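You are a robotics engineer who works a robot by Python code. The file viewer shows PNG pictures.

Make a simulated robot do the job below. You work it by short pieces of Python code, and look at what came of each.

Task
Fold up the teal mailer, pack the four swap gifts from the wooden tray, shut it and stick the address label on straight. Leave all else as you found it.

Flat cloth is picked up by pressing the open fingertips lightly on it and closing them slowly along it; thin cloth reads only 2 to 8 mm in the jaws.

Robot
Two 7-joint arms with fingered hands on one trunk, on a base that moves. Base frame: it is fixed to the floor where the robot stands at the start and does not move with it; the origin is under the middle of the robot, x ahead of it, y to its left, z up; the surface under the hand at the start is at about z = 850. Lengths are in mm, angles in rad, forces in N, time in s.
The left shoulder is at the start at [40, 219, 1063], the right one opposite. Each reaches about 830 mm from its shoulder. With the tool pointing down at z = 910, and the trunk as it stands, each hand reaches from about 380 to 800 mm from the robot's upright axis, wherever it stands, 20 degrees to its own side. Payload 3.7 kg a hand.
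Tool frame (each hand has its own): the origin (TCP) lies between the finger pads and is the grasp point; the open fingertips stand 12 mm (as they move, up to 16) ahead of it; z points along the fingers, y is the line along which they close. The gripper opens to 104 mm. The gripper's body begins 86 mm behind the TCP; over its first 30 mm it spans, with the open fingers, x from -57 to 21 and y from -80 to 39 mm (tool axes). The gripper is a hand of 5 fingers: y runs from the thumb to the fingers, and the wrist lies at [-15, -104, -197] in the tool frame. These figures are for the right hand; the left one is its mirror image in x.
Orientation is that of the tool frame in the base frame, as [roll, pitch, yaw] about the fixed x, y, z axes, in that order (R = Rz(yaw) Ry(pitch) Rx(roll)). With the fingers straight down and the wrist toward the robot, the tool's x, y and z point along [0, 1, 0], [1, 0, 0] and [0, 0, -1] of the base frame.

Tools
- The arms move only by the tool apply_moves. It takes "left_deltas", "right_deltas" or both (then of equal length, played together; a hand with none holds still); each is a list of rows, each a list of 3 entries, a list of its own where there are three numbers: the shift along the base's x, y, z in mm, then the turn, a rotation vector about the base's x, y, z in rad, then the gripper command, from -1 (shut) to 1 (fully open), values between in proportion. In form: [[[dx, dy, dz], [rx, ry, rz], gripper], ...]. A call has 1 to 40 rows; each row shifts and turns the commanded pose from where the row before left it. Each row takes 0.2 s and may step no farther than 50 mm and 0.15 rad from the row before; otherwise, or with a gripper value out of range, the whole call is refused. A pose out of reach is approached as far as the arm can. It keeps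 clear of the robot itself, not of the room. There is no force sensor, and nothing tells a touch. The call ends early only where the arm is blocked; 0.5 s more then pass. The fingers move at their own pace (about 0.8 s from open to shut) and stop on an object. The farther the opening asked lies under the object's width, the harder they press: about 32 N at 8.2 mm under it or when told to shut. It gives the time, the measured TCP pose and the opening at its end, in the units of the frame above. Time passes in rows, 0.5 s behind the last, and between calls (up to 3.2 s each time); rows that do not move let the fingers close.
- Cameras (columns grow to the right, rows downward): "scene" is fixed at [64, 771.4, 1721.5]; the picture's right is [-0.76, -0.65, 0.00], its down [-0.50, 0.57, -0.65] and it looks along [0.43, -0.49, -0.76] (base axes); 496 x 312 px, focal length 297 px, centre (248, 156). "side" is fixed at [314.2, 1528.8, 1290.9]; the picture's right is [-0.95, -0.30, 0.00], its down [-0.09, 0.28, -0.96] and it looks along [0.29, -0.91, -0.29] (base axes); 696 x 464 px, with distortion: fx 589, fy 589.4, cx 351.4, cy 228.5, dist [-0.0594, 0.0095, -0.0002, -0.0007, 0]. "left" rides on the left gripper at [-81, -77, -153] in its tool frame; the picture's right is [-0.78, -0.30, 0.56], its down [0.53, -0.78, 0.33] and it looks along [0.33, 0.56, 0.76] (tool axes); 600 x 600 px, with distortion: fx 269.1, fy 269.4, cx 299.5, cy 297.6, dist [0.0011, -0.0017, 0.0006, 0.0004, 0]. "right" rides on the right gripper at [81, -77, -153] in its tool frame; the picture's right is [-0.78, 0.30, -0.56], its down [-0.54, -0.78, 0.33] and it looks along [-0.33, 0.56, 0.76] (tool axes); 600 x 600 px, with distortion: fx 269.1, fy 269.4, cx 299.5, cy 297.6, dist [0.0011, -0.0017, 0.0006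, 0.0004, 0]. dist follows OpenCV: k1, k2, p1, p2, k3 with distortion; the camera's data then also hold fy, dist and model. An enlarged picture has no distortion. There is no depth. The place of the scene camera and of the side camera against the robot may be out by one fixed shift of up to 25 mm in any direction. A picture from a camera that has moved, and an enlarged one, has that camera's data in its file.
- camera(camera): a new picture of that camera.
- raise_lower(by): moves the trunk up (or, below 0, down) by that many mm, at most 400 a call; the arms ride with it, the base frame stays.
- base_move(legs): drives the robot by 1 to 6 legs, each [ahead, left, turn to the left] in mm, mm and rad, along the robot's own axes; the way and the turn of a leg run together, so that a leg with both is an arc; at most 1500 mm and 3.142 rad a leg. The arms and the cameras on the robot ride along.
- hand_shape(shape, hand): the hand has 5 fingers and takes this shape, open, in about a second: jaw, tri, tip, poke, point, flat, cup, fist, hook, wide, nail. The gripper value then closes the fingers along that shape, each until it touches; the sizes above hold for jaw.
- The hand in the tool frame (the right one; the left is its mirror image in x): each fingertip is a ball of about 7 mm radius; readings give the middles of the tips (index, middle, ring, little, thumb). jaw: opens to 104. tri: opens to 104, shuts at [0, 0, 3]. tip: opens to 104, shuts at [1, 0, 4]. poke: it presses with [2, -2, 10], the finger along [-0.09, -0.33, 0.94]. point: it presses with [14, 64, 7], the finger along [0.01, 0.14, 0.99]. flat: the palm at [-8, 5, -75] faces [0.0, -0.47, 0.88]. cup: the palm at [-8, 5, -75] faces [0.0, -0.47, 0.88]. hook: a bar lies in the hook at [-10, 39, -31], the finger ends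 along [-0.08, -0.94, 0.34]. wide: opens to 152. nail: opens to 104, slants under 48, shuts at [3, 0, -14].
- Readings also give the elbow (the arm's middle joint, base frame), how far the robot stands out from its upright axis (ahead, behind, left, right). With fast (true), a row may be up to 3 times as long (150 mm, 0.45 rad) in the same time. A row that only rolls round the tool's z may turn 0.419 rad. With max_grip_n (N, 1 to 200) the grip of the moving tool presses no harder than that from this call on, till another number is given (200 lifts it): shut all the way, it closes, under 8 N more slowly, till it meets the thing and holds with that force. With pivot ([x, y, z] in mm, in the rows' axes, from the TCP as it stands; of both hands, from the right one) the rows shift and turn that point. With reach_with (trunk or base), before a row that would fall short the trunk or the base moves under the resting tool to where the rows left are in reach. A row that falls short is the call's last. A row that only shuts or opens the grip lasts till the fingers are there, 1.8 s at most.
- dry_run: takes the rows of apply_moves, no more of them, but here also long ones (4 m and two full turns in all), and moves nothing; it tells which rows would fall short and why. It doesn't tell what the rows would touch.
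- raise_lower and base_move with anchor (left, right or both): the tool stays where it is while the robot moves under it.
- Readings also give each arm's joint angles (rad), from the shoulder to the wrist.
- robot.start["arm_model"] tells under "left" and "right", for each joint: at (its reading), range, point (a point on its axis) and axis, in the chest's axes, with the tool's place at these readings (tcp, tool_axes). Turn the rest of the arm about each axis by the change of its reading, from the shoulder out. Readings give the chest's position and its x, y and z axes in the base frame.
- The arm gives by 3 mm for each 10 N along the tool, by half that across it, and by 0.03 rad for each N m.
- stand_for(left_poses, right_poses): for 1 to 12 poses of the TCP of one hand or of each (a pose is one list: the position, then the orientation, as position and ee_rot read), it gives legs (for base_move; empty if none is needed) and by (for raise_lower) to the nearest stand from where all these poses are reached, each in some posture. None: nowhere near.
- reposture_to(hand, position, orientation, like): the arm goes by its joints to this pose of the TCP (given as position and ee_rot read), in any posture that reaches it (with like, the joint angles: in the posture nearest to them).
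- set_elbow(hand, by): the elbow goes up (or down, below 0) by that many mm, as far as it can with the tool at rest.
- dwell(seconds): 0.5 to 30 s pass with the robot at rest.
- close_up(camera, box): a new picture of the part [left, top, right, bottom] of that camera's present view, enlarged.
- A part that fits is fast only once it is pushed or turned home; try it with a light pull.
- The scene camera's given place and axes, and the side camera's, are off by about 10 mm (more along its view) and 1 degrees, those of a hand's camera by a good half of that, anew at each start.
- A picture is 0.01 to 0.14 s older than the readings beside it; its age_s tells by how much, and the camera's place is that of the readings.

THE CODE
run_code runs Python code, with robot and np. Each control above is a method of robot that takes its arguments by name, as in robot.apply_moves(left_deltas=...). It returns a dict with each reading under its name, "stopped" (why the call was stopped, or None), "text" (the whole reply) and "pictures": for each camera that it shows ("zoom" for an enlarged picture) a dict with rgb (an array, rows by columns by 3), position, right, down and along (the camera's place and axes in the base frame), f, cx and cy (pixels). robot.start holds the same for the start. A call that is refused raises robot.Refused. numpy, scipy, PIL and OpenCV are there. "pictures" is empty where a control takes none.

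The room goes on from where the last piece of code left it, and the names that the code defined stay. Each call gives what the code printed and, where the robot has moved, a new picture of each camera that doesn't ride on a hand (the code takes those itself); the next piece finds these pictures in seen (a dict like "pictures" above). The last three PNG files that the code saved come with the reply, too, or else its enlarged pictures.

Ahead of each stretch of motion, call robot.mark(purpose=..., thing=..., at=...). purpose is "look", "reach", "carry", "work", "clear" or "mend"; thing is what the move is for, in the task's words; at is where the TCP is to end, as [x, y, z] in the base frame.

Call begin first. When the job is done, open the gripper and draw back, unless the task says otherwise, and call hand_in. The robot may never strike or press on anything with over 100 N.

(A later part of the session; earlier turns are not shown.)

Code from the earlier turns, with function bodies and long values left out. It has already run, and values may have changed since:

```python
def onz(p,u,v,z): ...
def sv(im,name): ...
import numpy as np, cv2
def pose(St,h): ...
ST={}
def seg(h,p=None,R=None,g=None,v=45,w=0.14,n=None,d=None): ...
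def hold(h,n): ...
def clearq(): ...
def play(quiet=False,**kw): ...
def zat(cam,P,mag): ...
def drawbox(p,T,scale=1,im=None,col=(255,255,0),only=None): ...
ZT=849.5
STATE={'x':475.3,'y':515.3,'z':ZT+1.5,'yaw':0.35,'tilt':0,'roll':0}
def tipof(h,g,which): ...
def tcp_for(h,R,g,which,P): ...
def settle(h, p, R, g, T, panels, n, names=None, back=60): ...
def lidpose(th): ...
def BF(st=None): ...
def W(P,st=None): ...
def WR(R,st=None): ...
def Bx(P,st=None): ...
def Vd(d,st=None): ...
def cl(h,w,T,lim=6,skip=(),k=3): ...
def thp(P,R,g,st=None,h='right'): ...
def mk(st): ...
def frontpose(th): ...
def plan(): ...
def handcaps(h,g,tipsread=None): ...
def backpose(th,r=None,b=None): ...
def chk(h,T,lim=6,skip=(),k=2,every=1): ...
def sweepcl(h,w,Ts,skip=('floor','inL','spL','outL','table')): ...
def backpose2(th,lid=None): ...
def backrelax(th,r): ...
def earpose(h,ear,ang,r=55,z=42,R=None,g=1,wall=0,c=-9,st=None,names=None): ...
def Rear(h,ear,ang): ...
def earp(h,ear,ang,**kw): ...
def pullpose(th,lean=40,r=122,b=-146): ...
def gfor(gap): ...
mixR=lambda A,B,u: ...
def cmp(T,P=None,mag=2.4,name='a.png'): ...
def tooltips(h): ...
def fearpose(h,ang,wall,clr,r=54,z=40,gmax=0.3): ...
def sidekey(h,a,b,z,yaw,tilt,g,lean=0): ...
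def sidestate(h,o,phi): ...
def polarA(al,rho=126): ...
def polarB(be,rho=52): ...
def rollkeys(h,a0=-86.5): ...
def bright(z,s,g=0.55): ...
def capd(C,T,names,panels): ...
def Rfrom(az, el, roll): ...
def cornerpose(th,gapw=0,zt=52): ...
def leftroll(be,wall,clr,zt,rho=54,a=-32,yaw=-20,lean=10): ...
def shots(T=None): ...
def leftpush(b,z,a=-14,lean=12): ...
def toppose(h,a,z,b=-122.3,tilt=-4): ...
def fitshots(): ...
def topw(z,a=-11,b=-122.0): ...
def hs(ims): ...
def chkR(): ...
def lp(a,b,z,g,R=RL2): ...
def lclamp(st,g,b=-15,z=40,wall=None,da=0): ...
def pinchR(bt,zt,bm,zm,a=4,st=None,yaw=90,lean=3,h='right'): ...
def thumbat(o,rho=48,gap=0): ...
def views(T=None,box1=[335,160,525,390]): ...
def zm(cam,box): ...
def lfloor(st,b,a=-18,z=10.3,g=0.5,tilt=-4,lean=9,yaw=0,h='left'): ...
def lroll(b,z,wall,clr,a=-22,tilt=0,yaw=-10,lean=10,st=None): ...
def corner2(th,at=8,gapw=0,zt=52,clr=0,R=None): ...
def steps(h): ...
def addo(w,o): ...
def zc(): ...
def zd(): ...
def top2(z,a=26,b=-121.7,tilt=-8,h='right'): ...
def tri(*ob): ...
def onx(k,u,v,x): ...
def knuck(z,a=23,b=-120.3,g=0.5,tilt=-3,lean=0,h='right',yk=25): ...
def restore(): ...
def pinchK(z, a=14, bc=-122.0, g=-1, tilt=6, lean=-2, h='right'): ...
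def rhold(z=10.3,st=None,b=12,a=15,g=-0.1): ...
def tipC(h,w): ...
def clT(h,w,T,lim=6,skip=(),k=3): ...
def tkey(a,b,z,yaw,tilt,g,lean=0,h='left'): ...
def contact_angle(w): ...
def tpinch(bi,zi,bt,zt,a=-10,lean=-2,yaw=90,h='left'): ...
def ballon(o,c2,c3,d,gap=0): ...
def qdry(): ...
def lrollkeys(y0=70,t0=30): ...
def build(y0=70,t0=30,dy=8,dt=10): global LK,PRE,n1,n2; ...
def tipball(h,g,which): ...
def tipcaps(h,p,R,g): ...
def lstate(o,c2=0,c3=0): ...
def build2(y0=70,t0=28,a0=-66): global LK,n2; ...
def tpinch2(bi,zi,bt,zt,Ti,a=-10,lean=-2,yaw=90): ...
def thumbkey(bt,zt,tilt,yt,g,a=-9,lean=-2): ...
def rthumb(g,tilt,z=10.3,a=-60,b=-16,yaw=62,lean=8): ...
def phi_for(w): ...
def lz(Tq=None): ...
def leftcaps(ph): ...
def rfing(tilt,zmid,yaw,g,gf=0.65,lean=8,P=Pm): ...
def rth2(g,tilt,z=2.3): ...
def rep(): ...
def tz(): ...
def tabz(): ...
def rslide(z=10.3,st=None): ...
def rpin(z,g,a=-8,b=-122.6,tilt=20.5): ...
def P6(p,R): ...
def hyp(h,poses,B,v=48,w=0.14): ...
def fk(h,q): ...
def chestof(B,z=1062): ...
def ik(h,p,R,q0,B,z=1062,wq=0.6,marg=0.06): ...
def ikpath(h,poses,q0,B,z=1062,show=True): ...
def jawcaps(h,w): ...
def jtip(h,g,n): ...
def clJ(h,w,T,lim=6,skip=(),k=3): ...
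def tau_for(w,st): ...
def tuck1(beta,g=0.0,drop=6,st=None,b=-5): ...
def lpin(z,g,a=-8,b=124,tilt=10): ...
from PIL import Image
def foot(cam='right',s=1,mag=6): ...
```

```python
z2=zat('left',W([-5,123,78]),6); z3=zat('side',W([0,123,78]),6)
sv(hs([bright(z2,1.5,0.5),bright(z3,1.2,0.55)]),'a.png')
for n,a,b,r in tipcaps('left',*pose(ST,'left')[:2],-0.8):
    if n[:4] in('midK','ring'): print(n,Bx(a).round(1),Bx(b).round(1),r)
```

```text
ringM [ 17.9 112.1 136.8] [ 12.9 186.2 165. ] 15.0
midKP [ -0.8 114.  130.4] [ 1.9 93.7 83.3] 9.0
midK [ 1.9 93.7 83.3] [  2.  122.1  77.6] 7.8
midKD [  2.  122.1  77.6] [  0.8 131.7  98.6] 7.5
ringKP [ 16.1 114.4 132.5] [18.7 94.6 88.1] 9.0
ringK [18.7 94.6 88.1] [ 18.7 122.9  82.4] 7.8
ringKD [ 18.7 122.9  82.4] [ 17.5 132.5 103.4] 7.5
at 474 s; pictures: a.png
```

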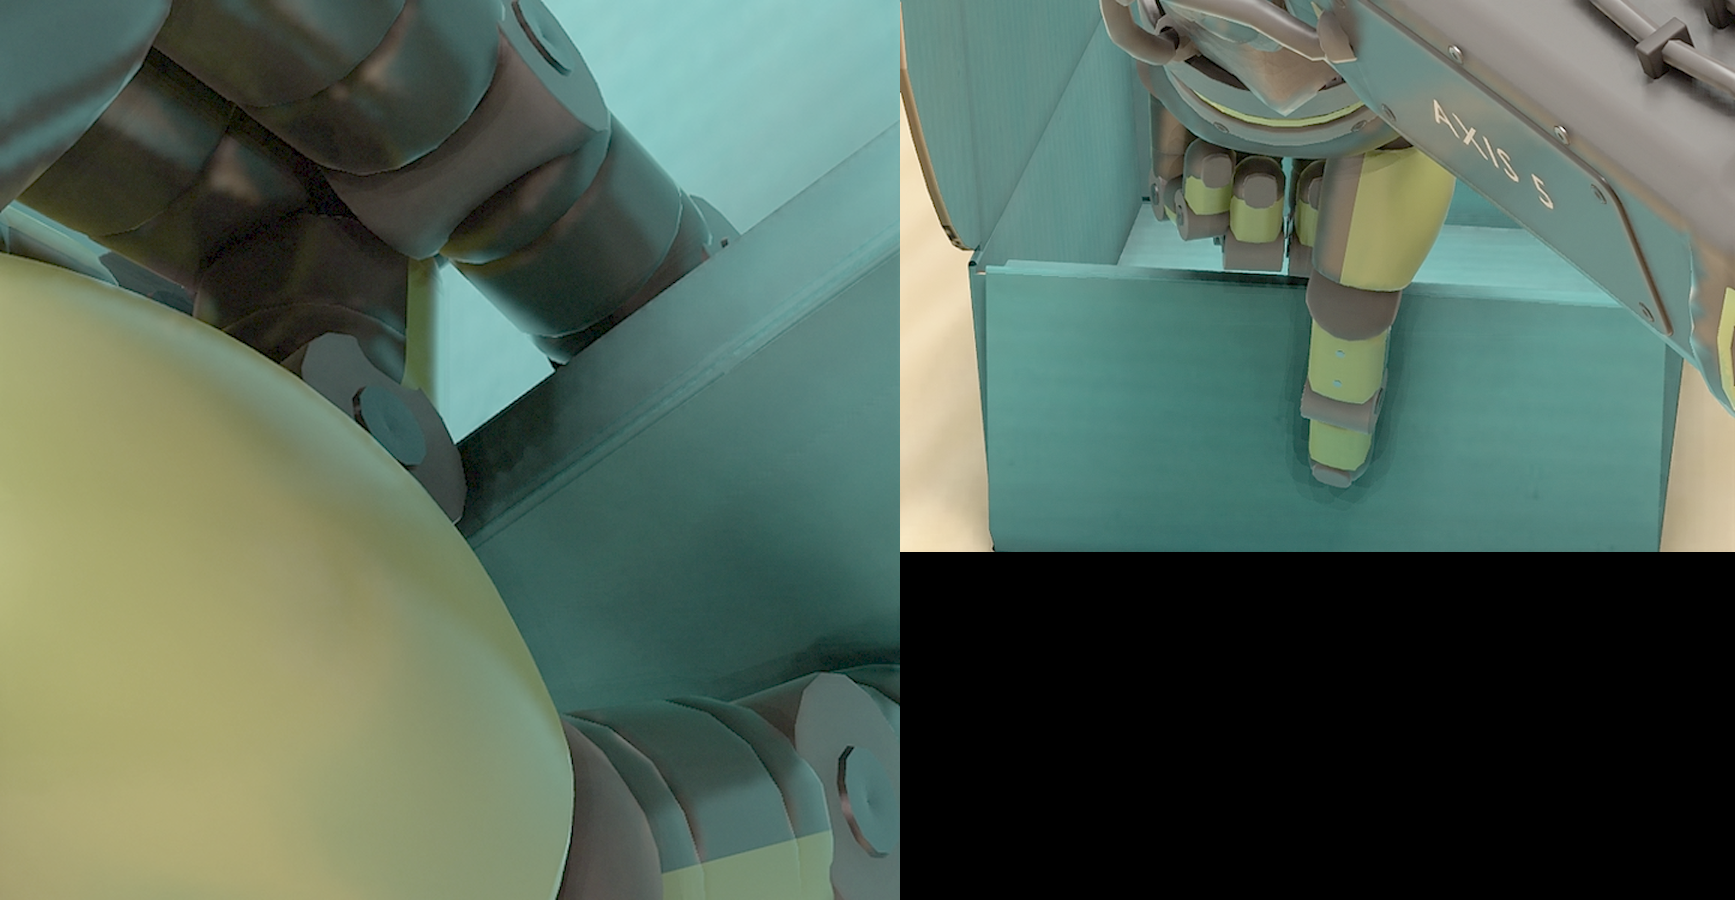

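```python
clearq(); seg('left',*lpin(47,-1,b=122),n=3); seg('left',*lpin(53,-1,b=122.5,tilt=6),n=1); seg('left',*lpin(53,-1,b=122.5,tilt=2.5),n=1); hold('left',1)
seg('left',*lpin(30,-1,b=121,tilt=2.5),n=5)
print(steps('left'),qdry()); play(); rep()
z2=zat('left',W([-5,123,78]),6); z3=zat('side',W([0,0,78]),3)
sv(hs([bright(z2,1.5,0.5),drawbox(z3,mk(STATE),1.2,bright(z3,1.2,0.6))]),'a.png'); sv(hs(foot()),'c.png')
```

```text
(np.float64(7.849274559544447), np.float64(0.06981317007977317)) every row is in reach
l at [537.9 590.2 895.8] off [ 0.9 -2.4 16.3] [-0.2 -0.8 -0.1] w 5.4 q [ 1.47  0.61 -1.32  1.42  1.86 -1.17 -0.72] elb [306.9, 892.9, 1040.4]
r at [559.4 340.  972.3] off [ 0.7 -3.6  0.8] [-0.1  0.2 -0. ] w 85.2 q [ 1.98  0.67 -1.99  1.18 -0.55  1.19  1.94] elb [288.2, 105.8, 1156.4]
t 479.1 stopped None chest [1.5, 503.8, 1061.0]
[-2.1, 4.9, 2.9] [0.0, -15.8, 4.2] [[-9.5, 113.4, 43.5], [-7.2, 134.1, 41.3]] TCP [ -7.5 118.5  46.3]
[[-0.1, 49.1, 4.2], [-8.7, -3.8, -47.3], [-25.3, -7.0, -54.8], [-35.4, -8.4, -62.0], [-1.0, -49.7, 2.7]]
[[-11.2, -84.0, 123.7], [-16.0, -142.2, 169.7], [-0.8, -149.5, 177.3], [8.4, -153.6, 184.7], [-30.2, -180.6, 115.0]]
at 479 s; pictures: scene, side, a.png, c.png
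```

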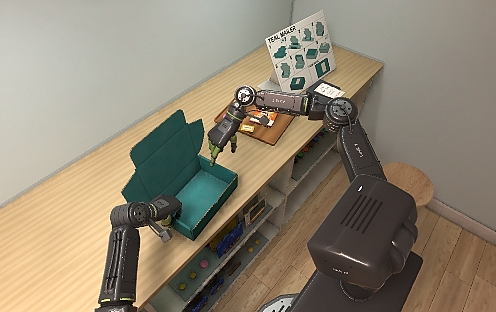

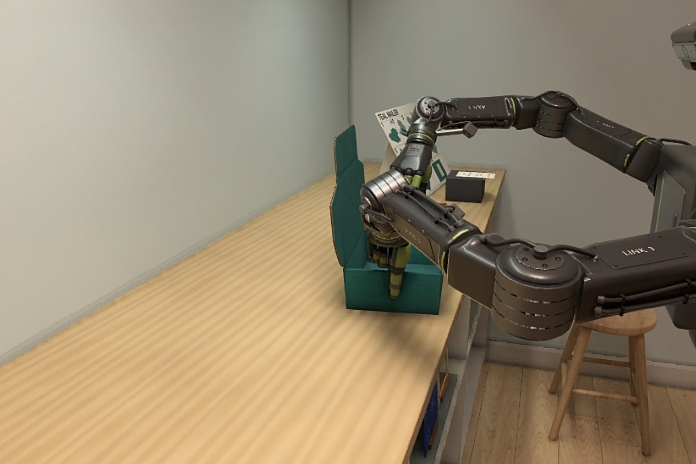

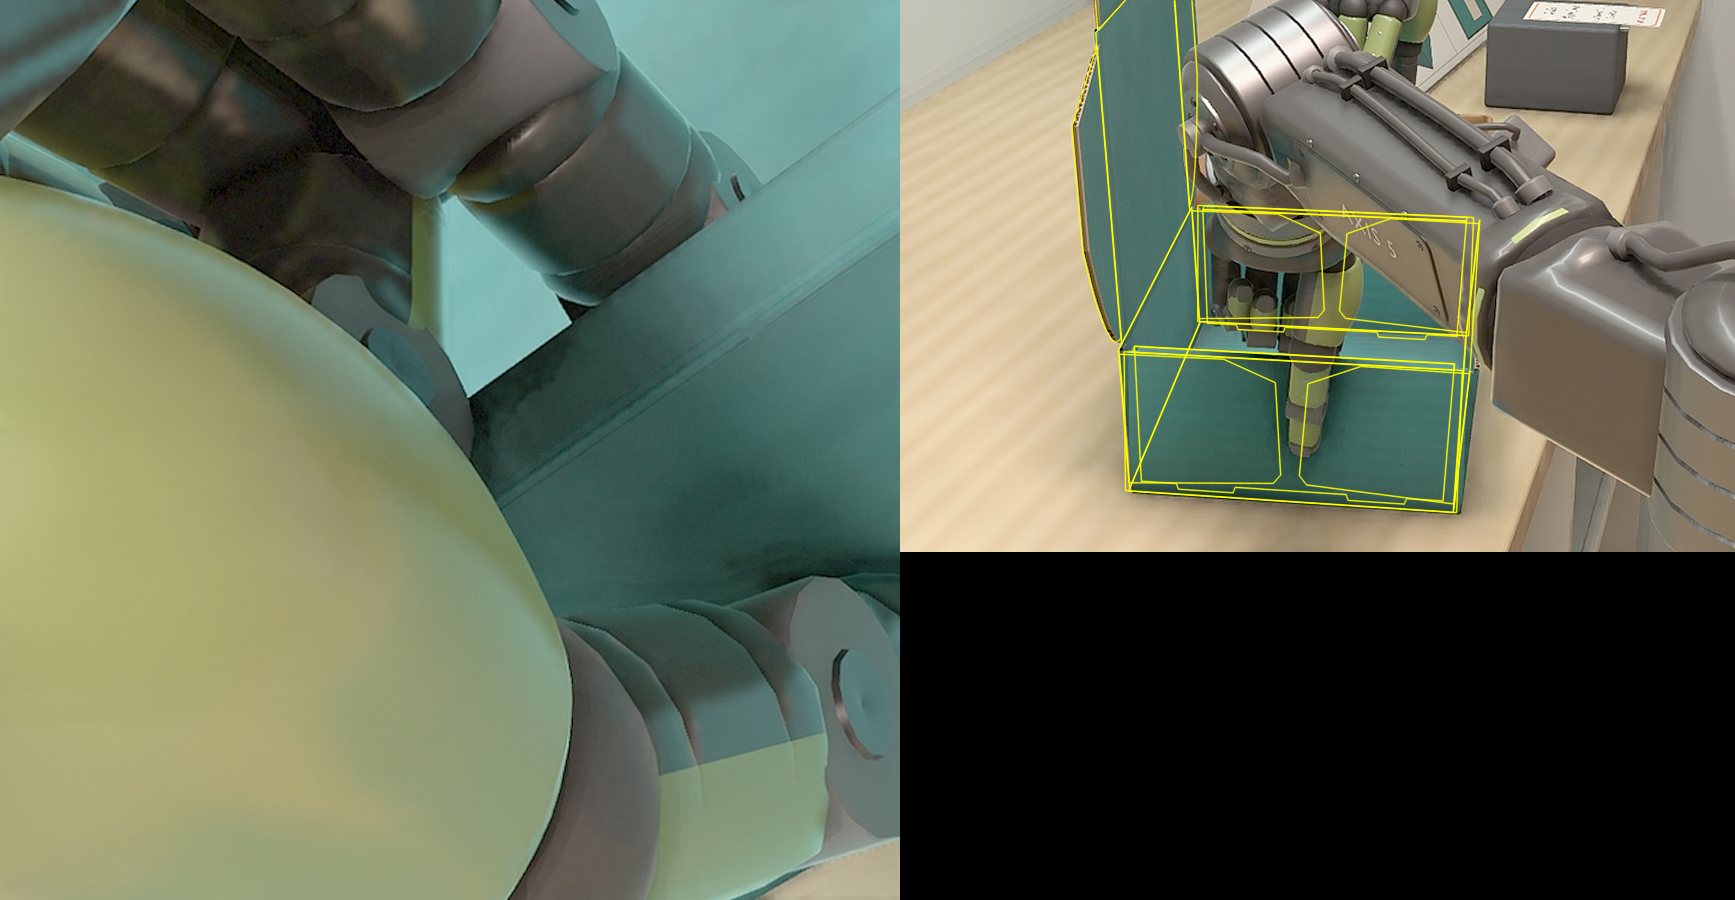

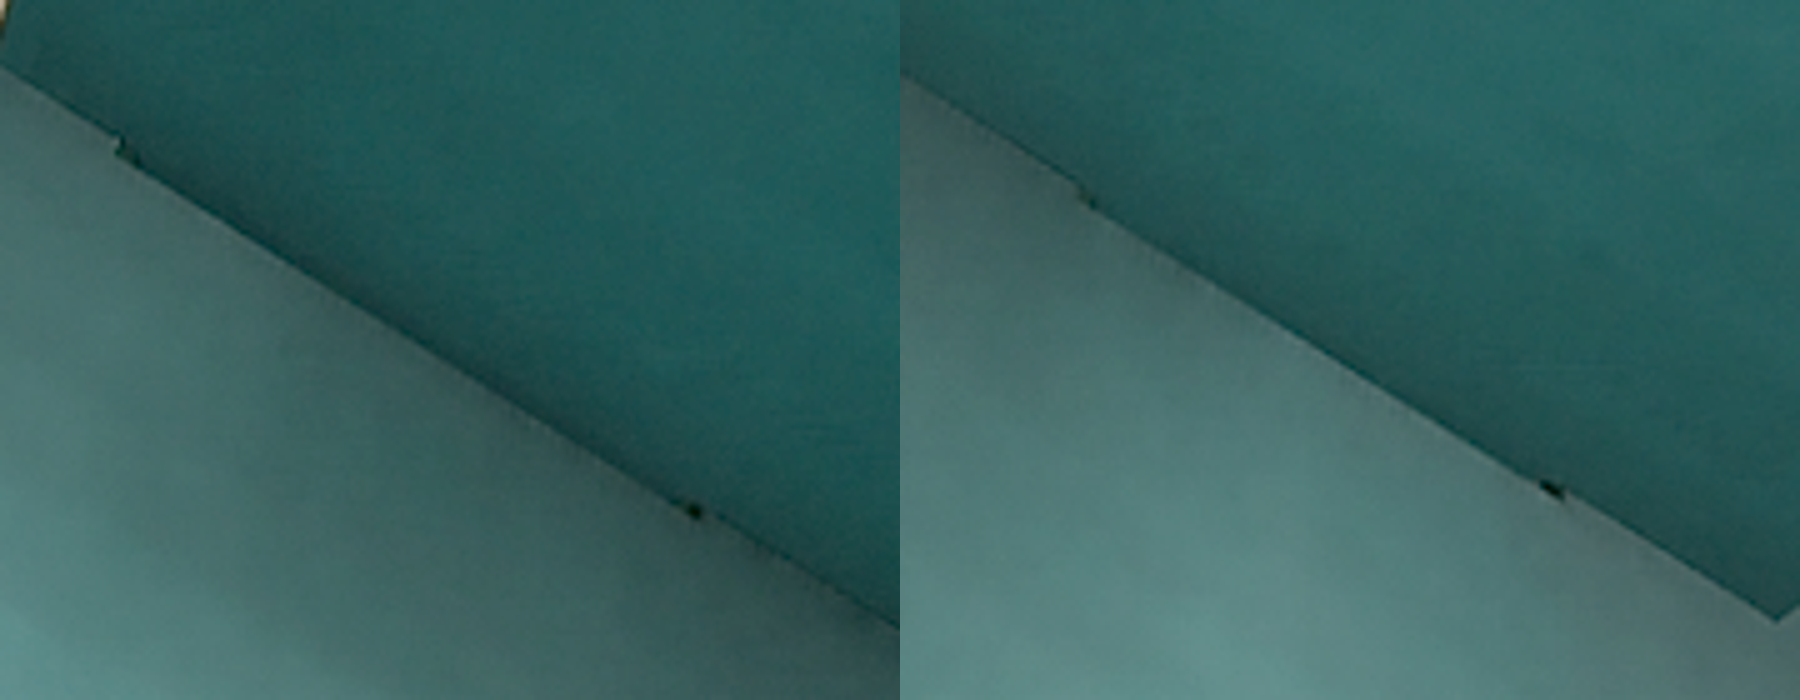

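```python
clearq(); seg('left',*lpin(21.5,-1,b=119.5,tilt=2.5),n=3)
play(); rep()
z2=zat('left',W([-5,123,78]),6); z3=zat('side',W([0,0,78]),3)
sv(hs([bright(z2,1.5,0.5),drawbox(z3,mk(STATE),1.2,bright(z3,1.2,0.6))]),'a.png'); sv(hs(foot()),'c.png')
```

```text
l at [538.3 589.9 892.8] off [ 1.  -1.2 21.8] [-0.2 -1.3  0.2] w 5.2 q [ 1.47  0.61 -1.32  1.42  1.85 -1.16 -0.72] elb [309.0, 891.4, 1038.8]
r at [557.9 339.9 972.7] off [-0.8 -3.7  1.2] [-0.1  0.2 -0. ] w 85.2 q [ 1.98  0.67 -1.99  1.18 -0.55  1.19  1.94] elb [288.2, 105.8, 1156.4]
t 479.9 stopped None chest [1.2, 503.2, 1061.5]
[-2.1, 4.9, 2.9] [0.4, -16.6, 4.5] [[-9.1, 113.1, 40.5], [-6.5, 134.5, 38.0]] TCP [ -7.1 118.1  43.3]
[[-0.1, 49.1, 4.2], [-8.7, -3.8, -47.3], [-25.3, -7.0, -54.8], [-35.4, -8.4, -62.0], [-1.0, -49.7, 2.7]]
[[-12.7, -83.9, 124.1], [-17.5, -142.1, 170.1], [-2.3, -149.3, 177.7], [6.9, -153.5, 185.1], [-31.7, -180.5, 115.4]]
at 480 s; pictures: scene, side, a.png, c.png
```

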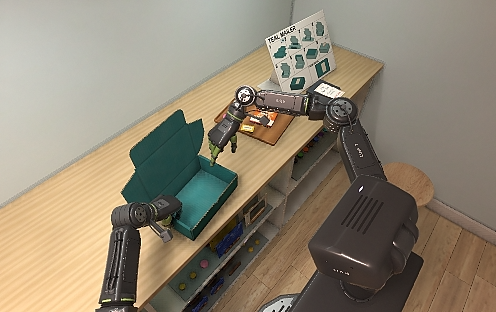

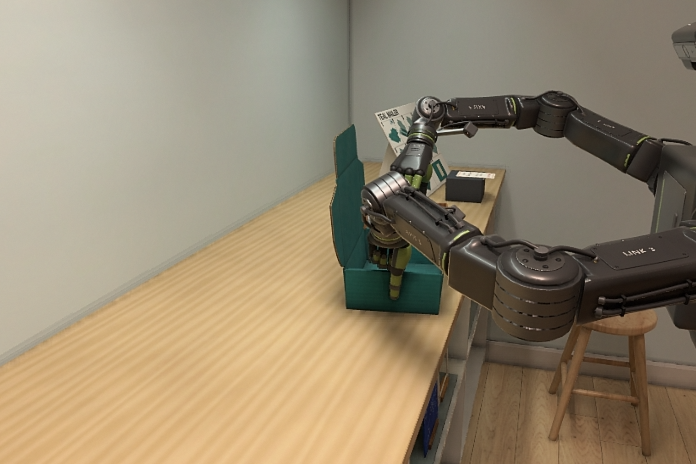

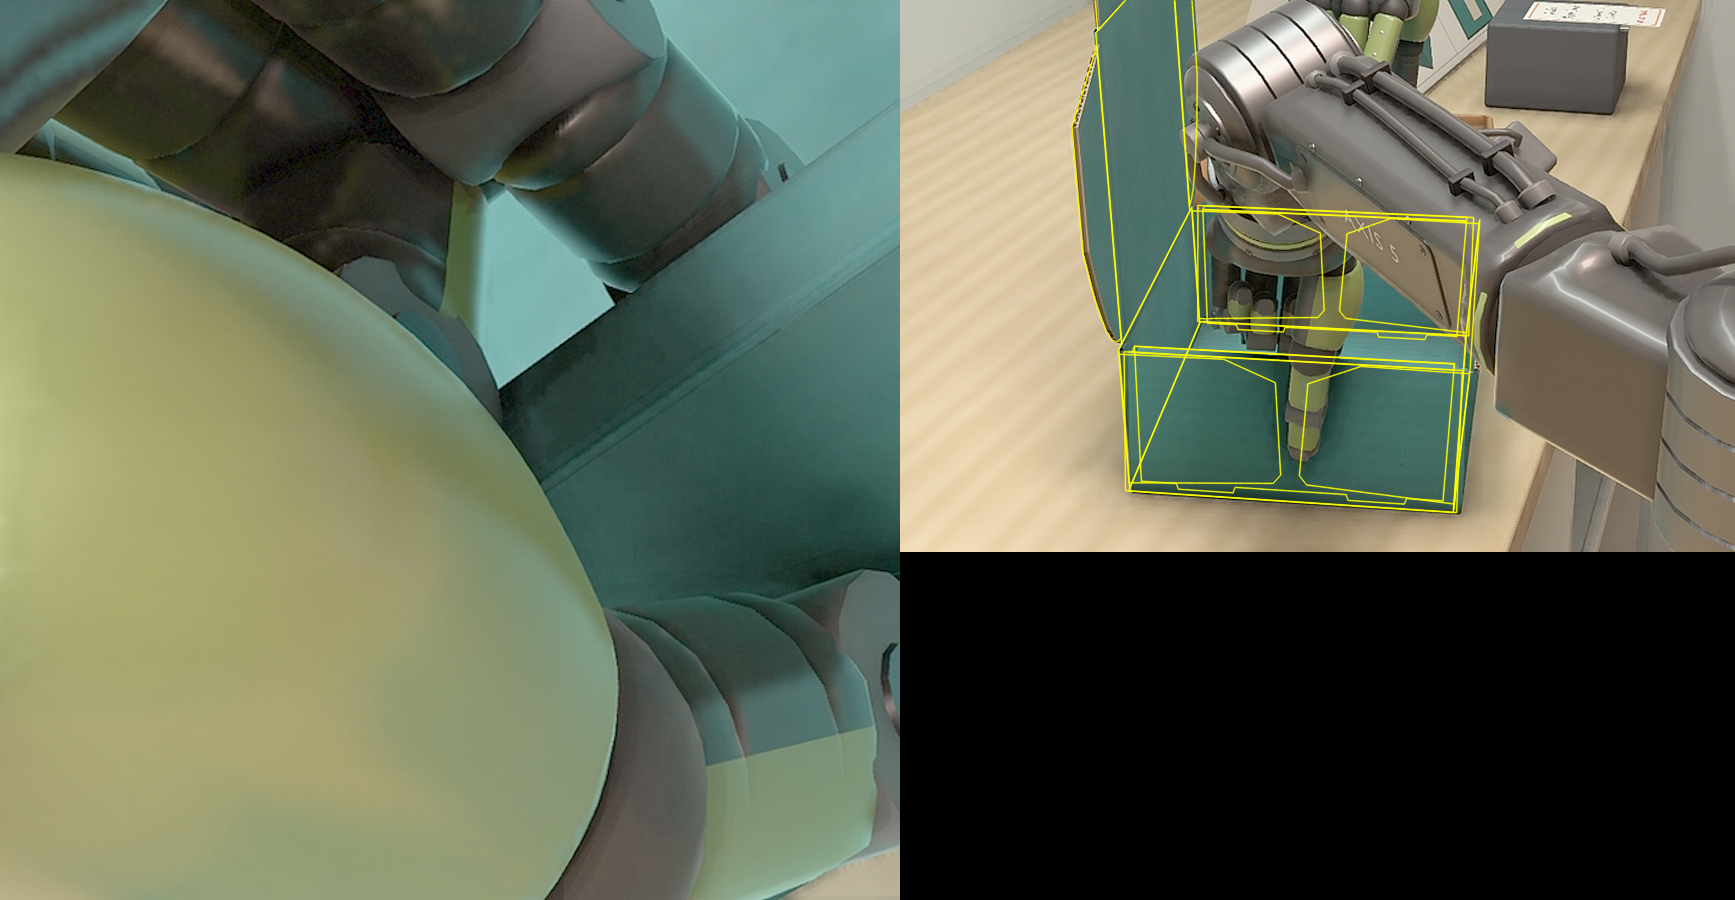

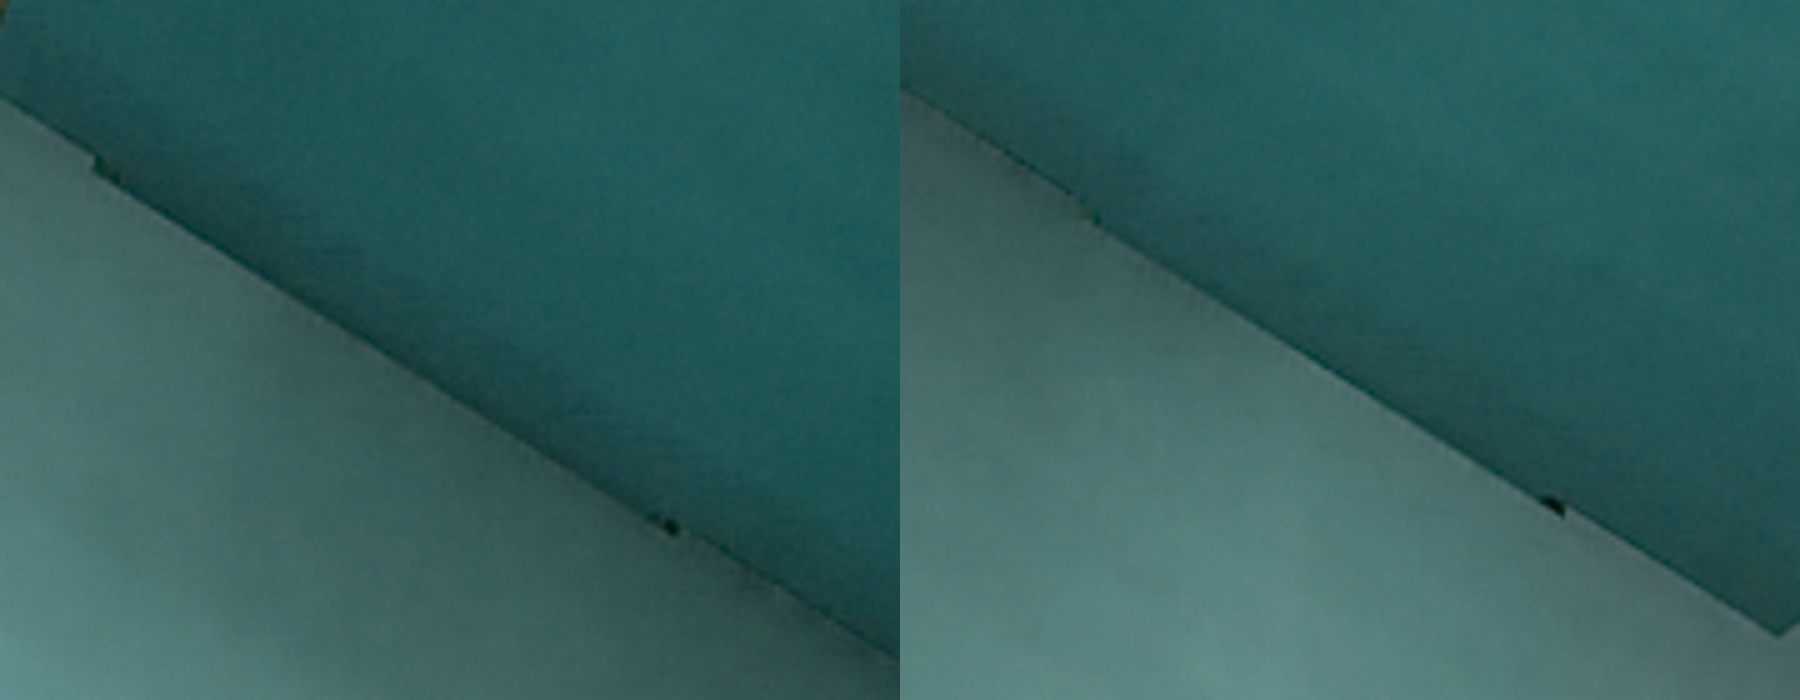

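```python
za=zat('right',W([72,119,3]),6); zb=zat('left',W([72,-119,3]),6)
def crop(z,s=4,hw=110):
    im=z['rgb']; c=im[300-hw:300+hw,300-hw:300+hw]; c=(255*(c/255.)**0.5).astype(np.uint8)
    return np.array(Image.fromarray(c).resize((2*hw*s,2*hw*s),Image.BICUBIC))
sv(hs([crop(za),crop(zb)]),'a.png')
print(Bx(za['position']),Bx(zb['position']))
zc=zat('left',W([0,-119,20]),4); sv(bright(zc,1.6,0.6),'b.png')
```

```text
[-133.98 -209.91  266.91] [-97.81 201.4  180.11]
at 480 s; pictures: a.png, b.png
```

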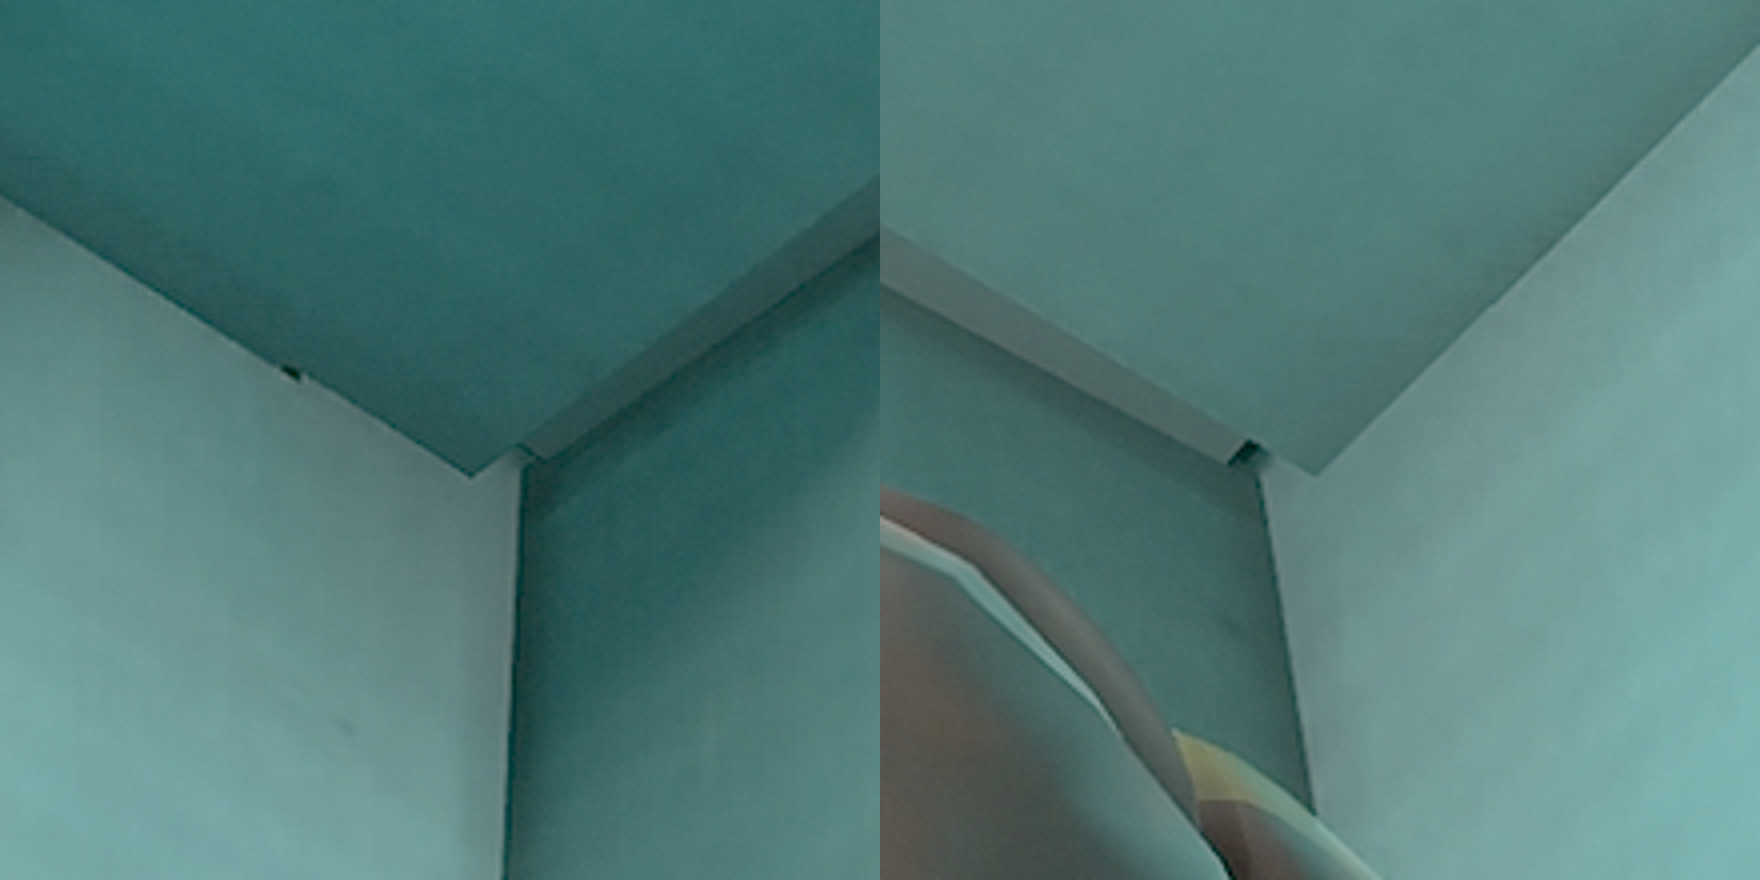

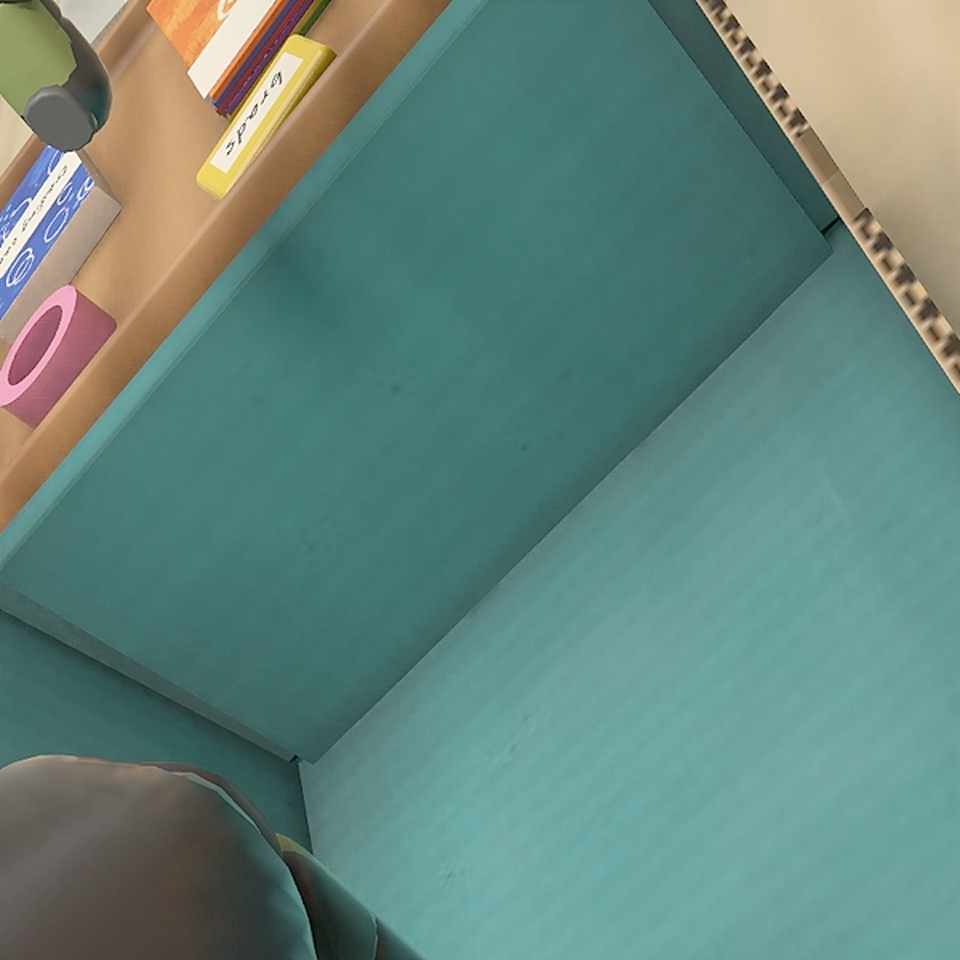

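```python
def cz(z,u,v,h): return Bx(onz(z,190+(u+.5)/4-.5,190+(v+.5)/4-.5,ZT+h))
for nm,z,f,e in (('L',za,(470,476),(544,461)),('R',zb,(436,476),(349,466))):
    E=cz(z,*e,4.6)
    print(nm,'ear',E.round(1),[ (h,(cz(z,*f,3+h)-E).round(1)[:2].tolist()) for h in (0,0.5,1,1.5)])
print('L slot end',cz(za,299,382,3).round(1),'R mark',cz(zb,1497-880,305,3).round(1), cz(za,470,476,3).round(1),cz(zb,436,476,3).round(1))
```

```text
L ear [ 79.2 121.6   4.6] [(0, [-5.4, -3.9]), (0.5, [-5.8, -4.5]), (1, [-6.2, -5.1]), (1.5, [-6.6, -5.7])]
R ear [  78.3 -121.2    4.6] [(0, [-5.2, 5.0]), (0.5, [-5.7, 5.9]), (1, [-6.2, 6.8]), (1.5, [-6.7, 7.6])]
L slot end [ 58.1 116.4   3. ] R mark [  57.  -115.8    3. ] [ 73.8 117.7   3. ] [  73.1 -116.3    3. ]
at 480 s; pictures: none, as the robot has not moved
```

```python
clearq(); seg('left',*lpin(21.5,-0.55,b=119.5,tilt=2.5),n=2); seg('left',*lpin(38,-0.55,b=120.5,tilt=2.5),n=4)
play(); rep()
za=zat('right',W([72,119,3]),6); z3=zat('side',W([0,0,78]),3)
sv(hs([crop(za),drawbox(z3,mk(STATE),1.2,bright(z3,1.2,0.6))]),'a.png'); sv(hs(foot()),'c.png')
```

```text
l at [538.7 589.5 892.6] off [ 1.6 -2.6  5.1] [ 0.  -0.6 -0.1] w 25.1 q [ 1.46  0.61 -1.32  1.43  1.85 -1.16 -0.72] elb [307.2, 893.5, 1044.4]
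r at [560.3 338.4 970.2] off [ 1.6 -5.2 -1.3] [ 0.1  0.4 -0.1] w 85.2 q [ 1.97  0.68 -1.99  1.19 -0.55  1.18  1.93] elb [288.7, 101.6, 1159.6]
t 482.2 stopped None chest [3.5, 503.1, 1066.0]
[0.3, 19.2, 3.6] [0.6, -21.8, 2.7] [[-6.4, 98.3, 40.4], [-6.0, 139.3, 39.5]] TCP [ -6.8 117.7  43.1]
[[-0.1, 49.1, 4.2], [-8.7, -3.8, -47.3], [-25.3, -7.0, -54.8], [-35.4, -8.4, -62.0], [-1.0, -49.7, 2.7]]
[[-10.4, -85.8, 121.7], [-15.2, -144.1, 167.6], [0.0, -151.4, 175.1], [9.2, -155.5, 182.4], [-29.7, -182.3, 112.8]]
at 482 s; pictures: scene, side, a.png, c.png
```

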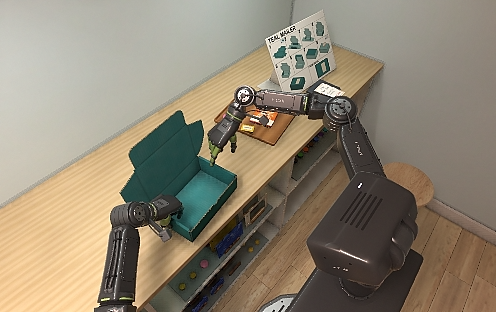

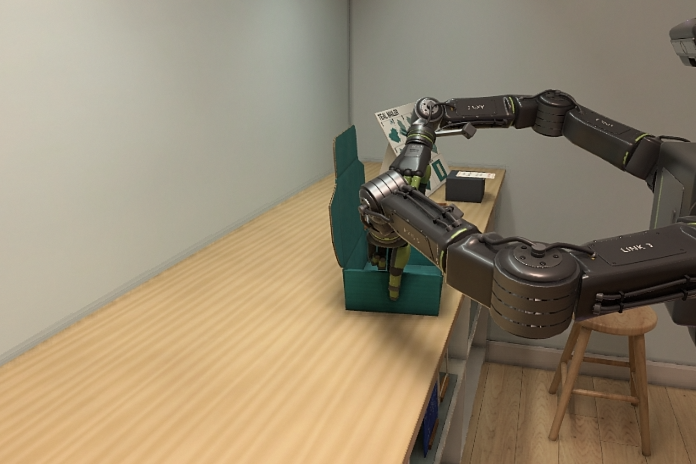

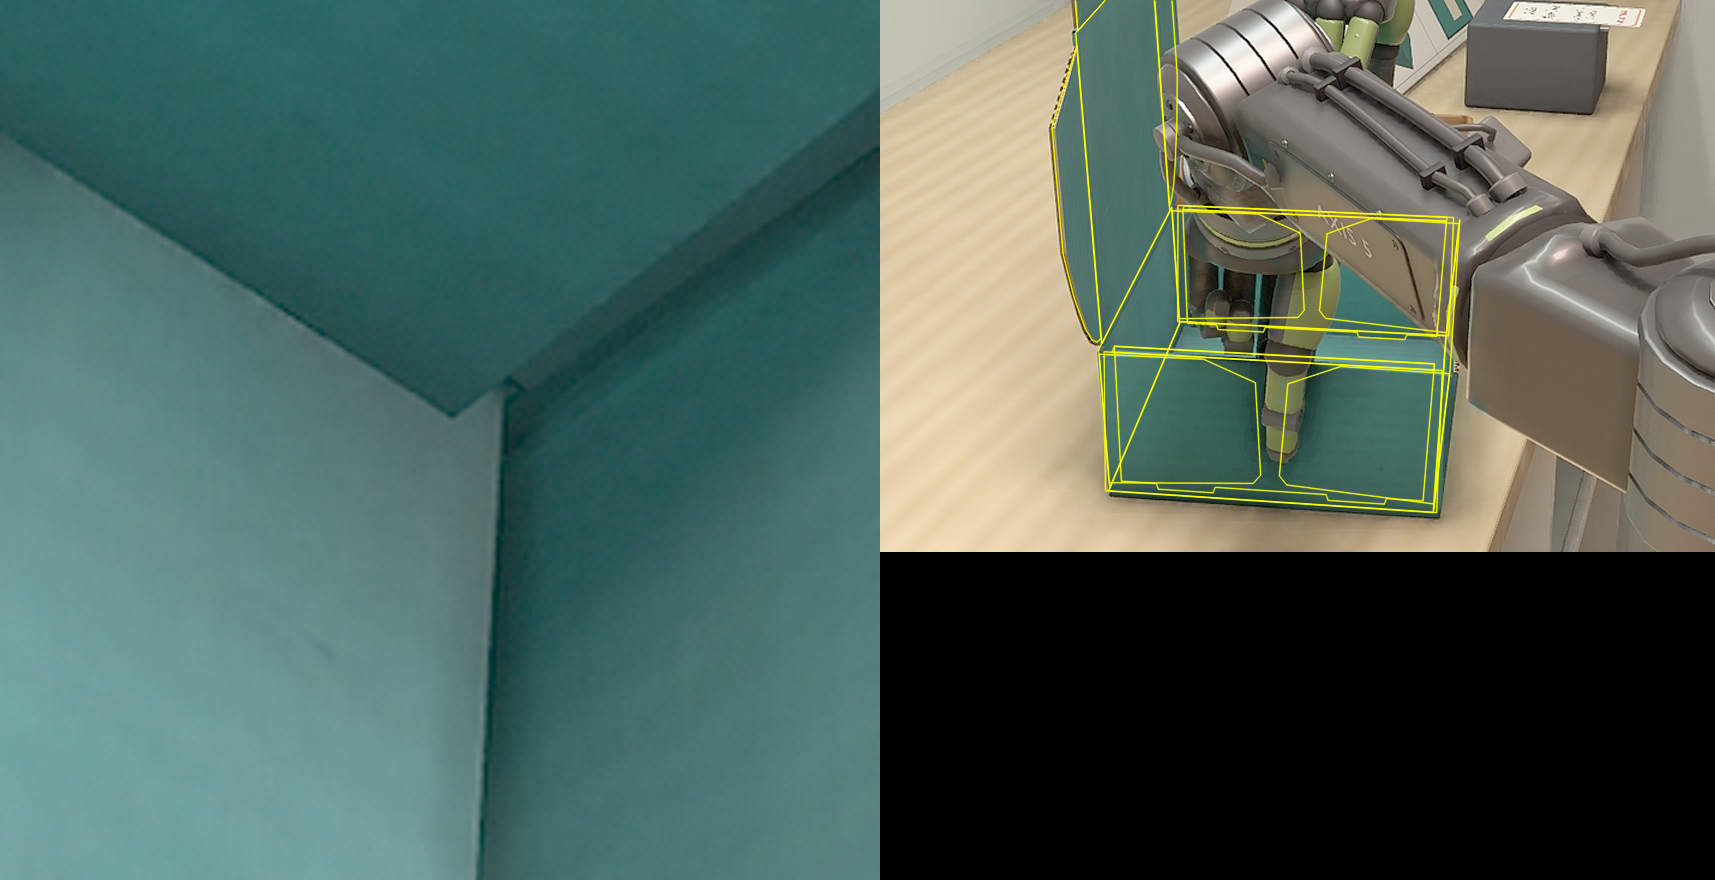

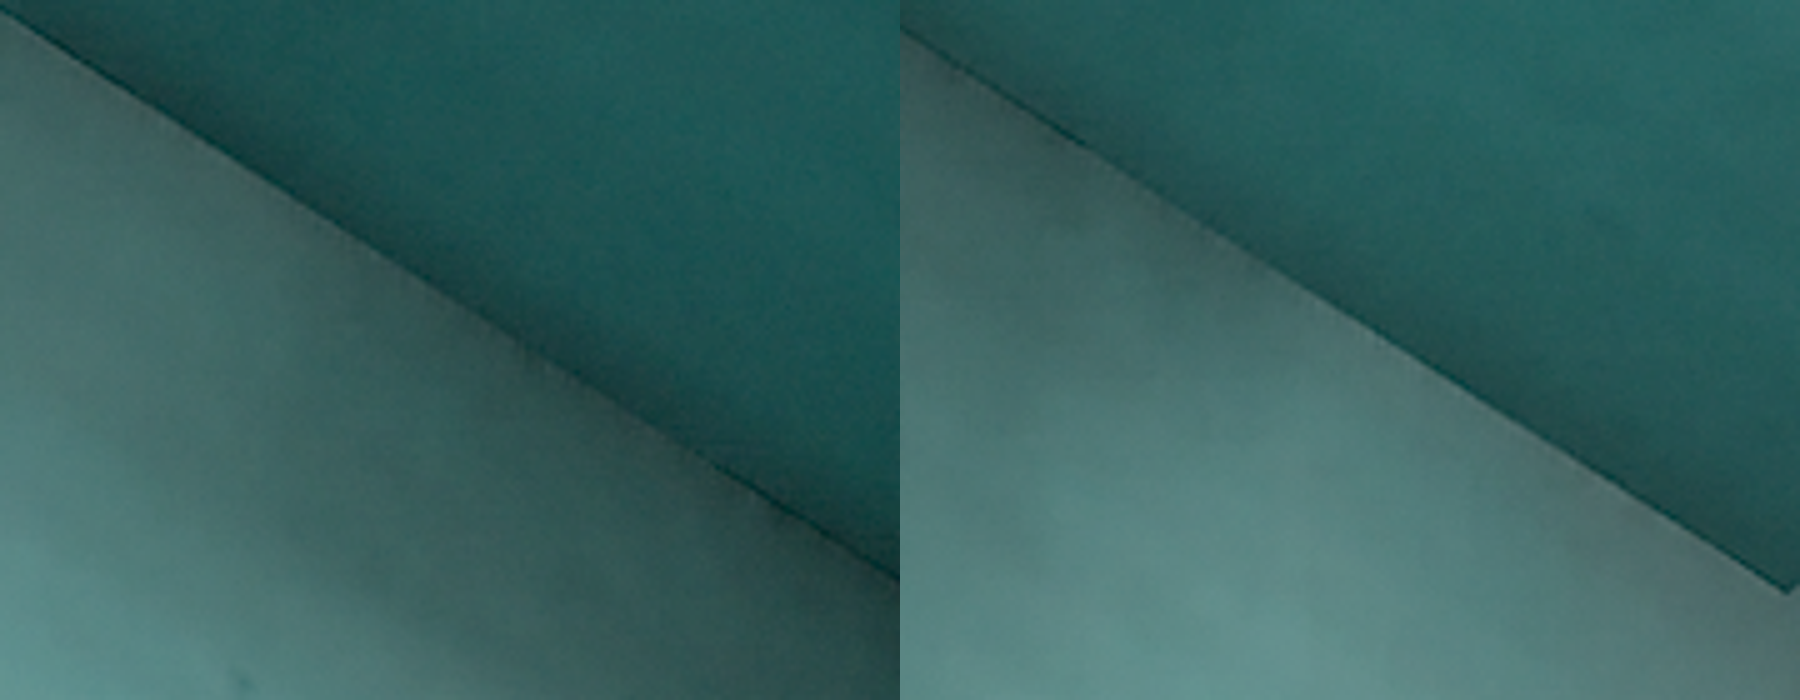

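```python
views(mk(STATE),[290,150,480,330])
z2=zat('left',W([-5,123,78]),4); z3=zat('side',W([0,123,78]),6)
sv(hs([bright(z2,1.5,0.5),bright(z3,1.2,0.55)]),'c.png'); print(ST['left_fingertips'])
```

```text
[[0.3, 19.2, 3.6], [9.8, 3.4, -33.1], [24.7, -8.3, -57.4], [35.4, -8.4, -61.9], [0.6, -21.8, 2.7]]
at 482 s; pictures: a.png, b.png, c.png
```

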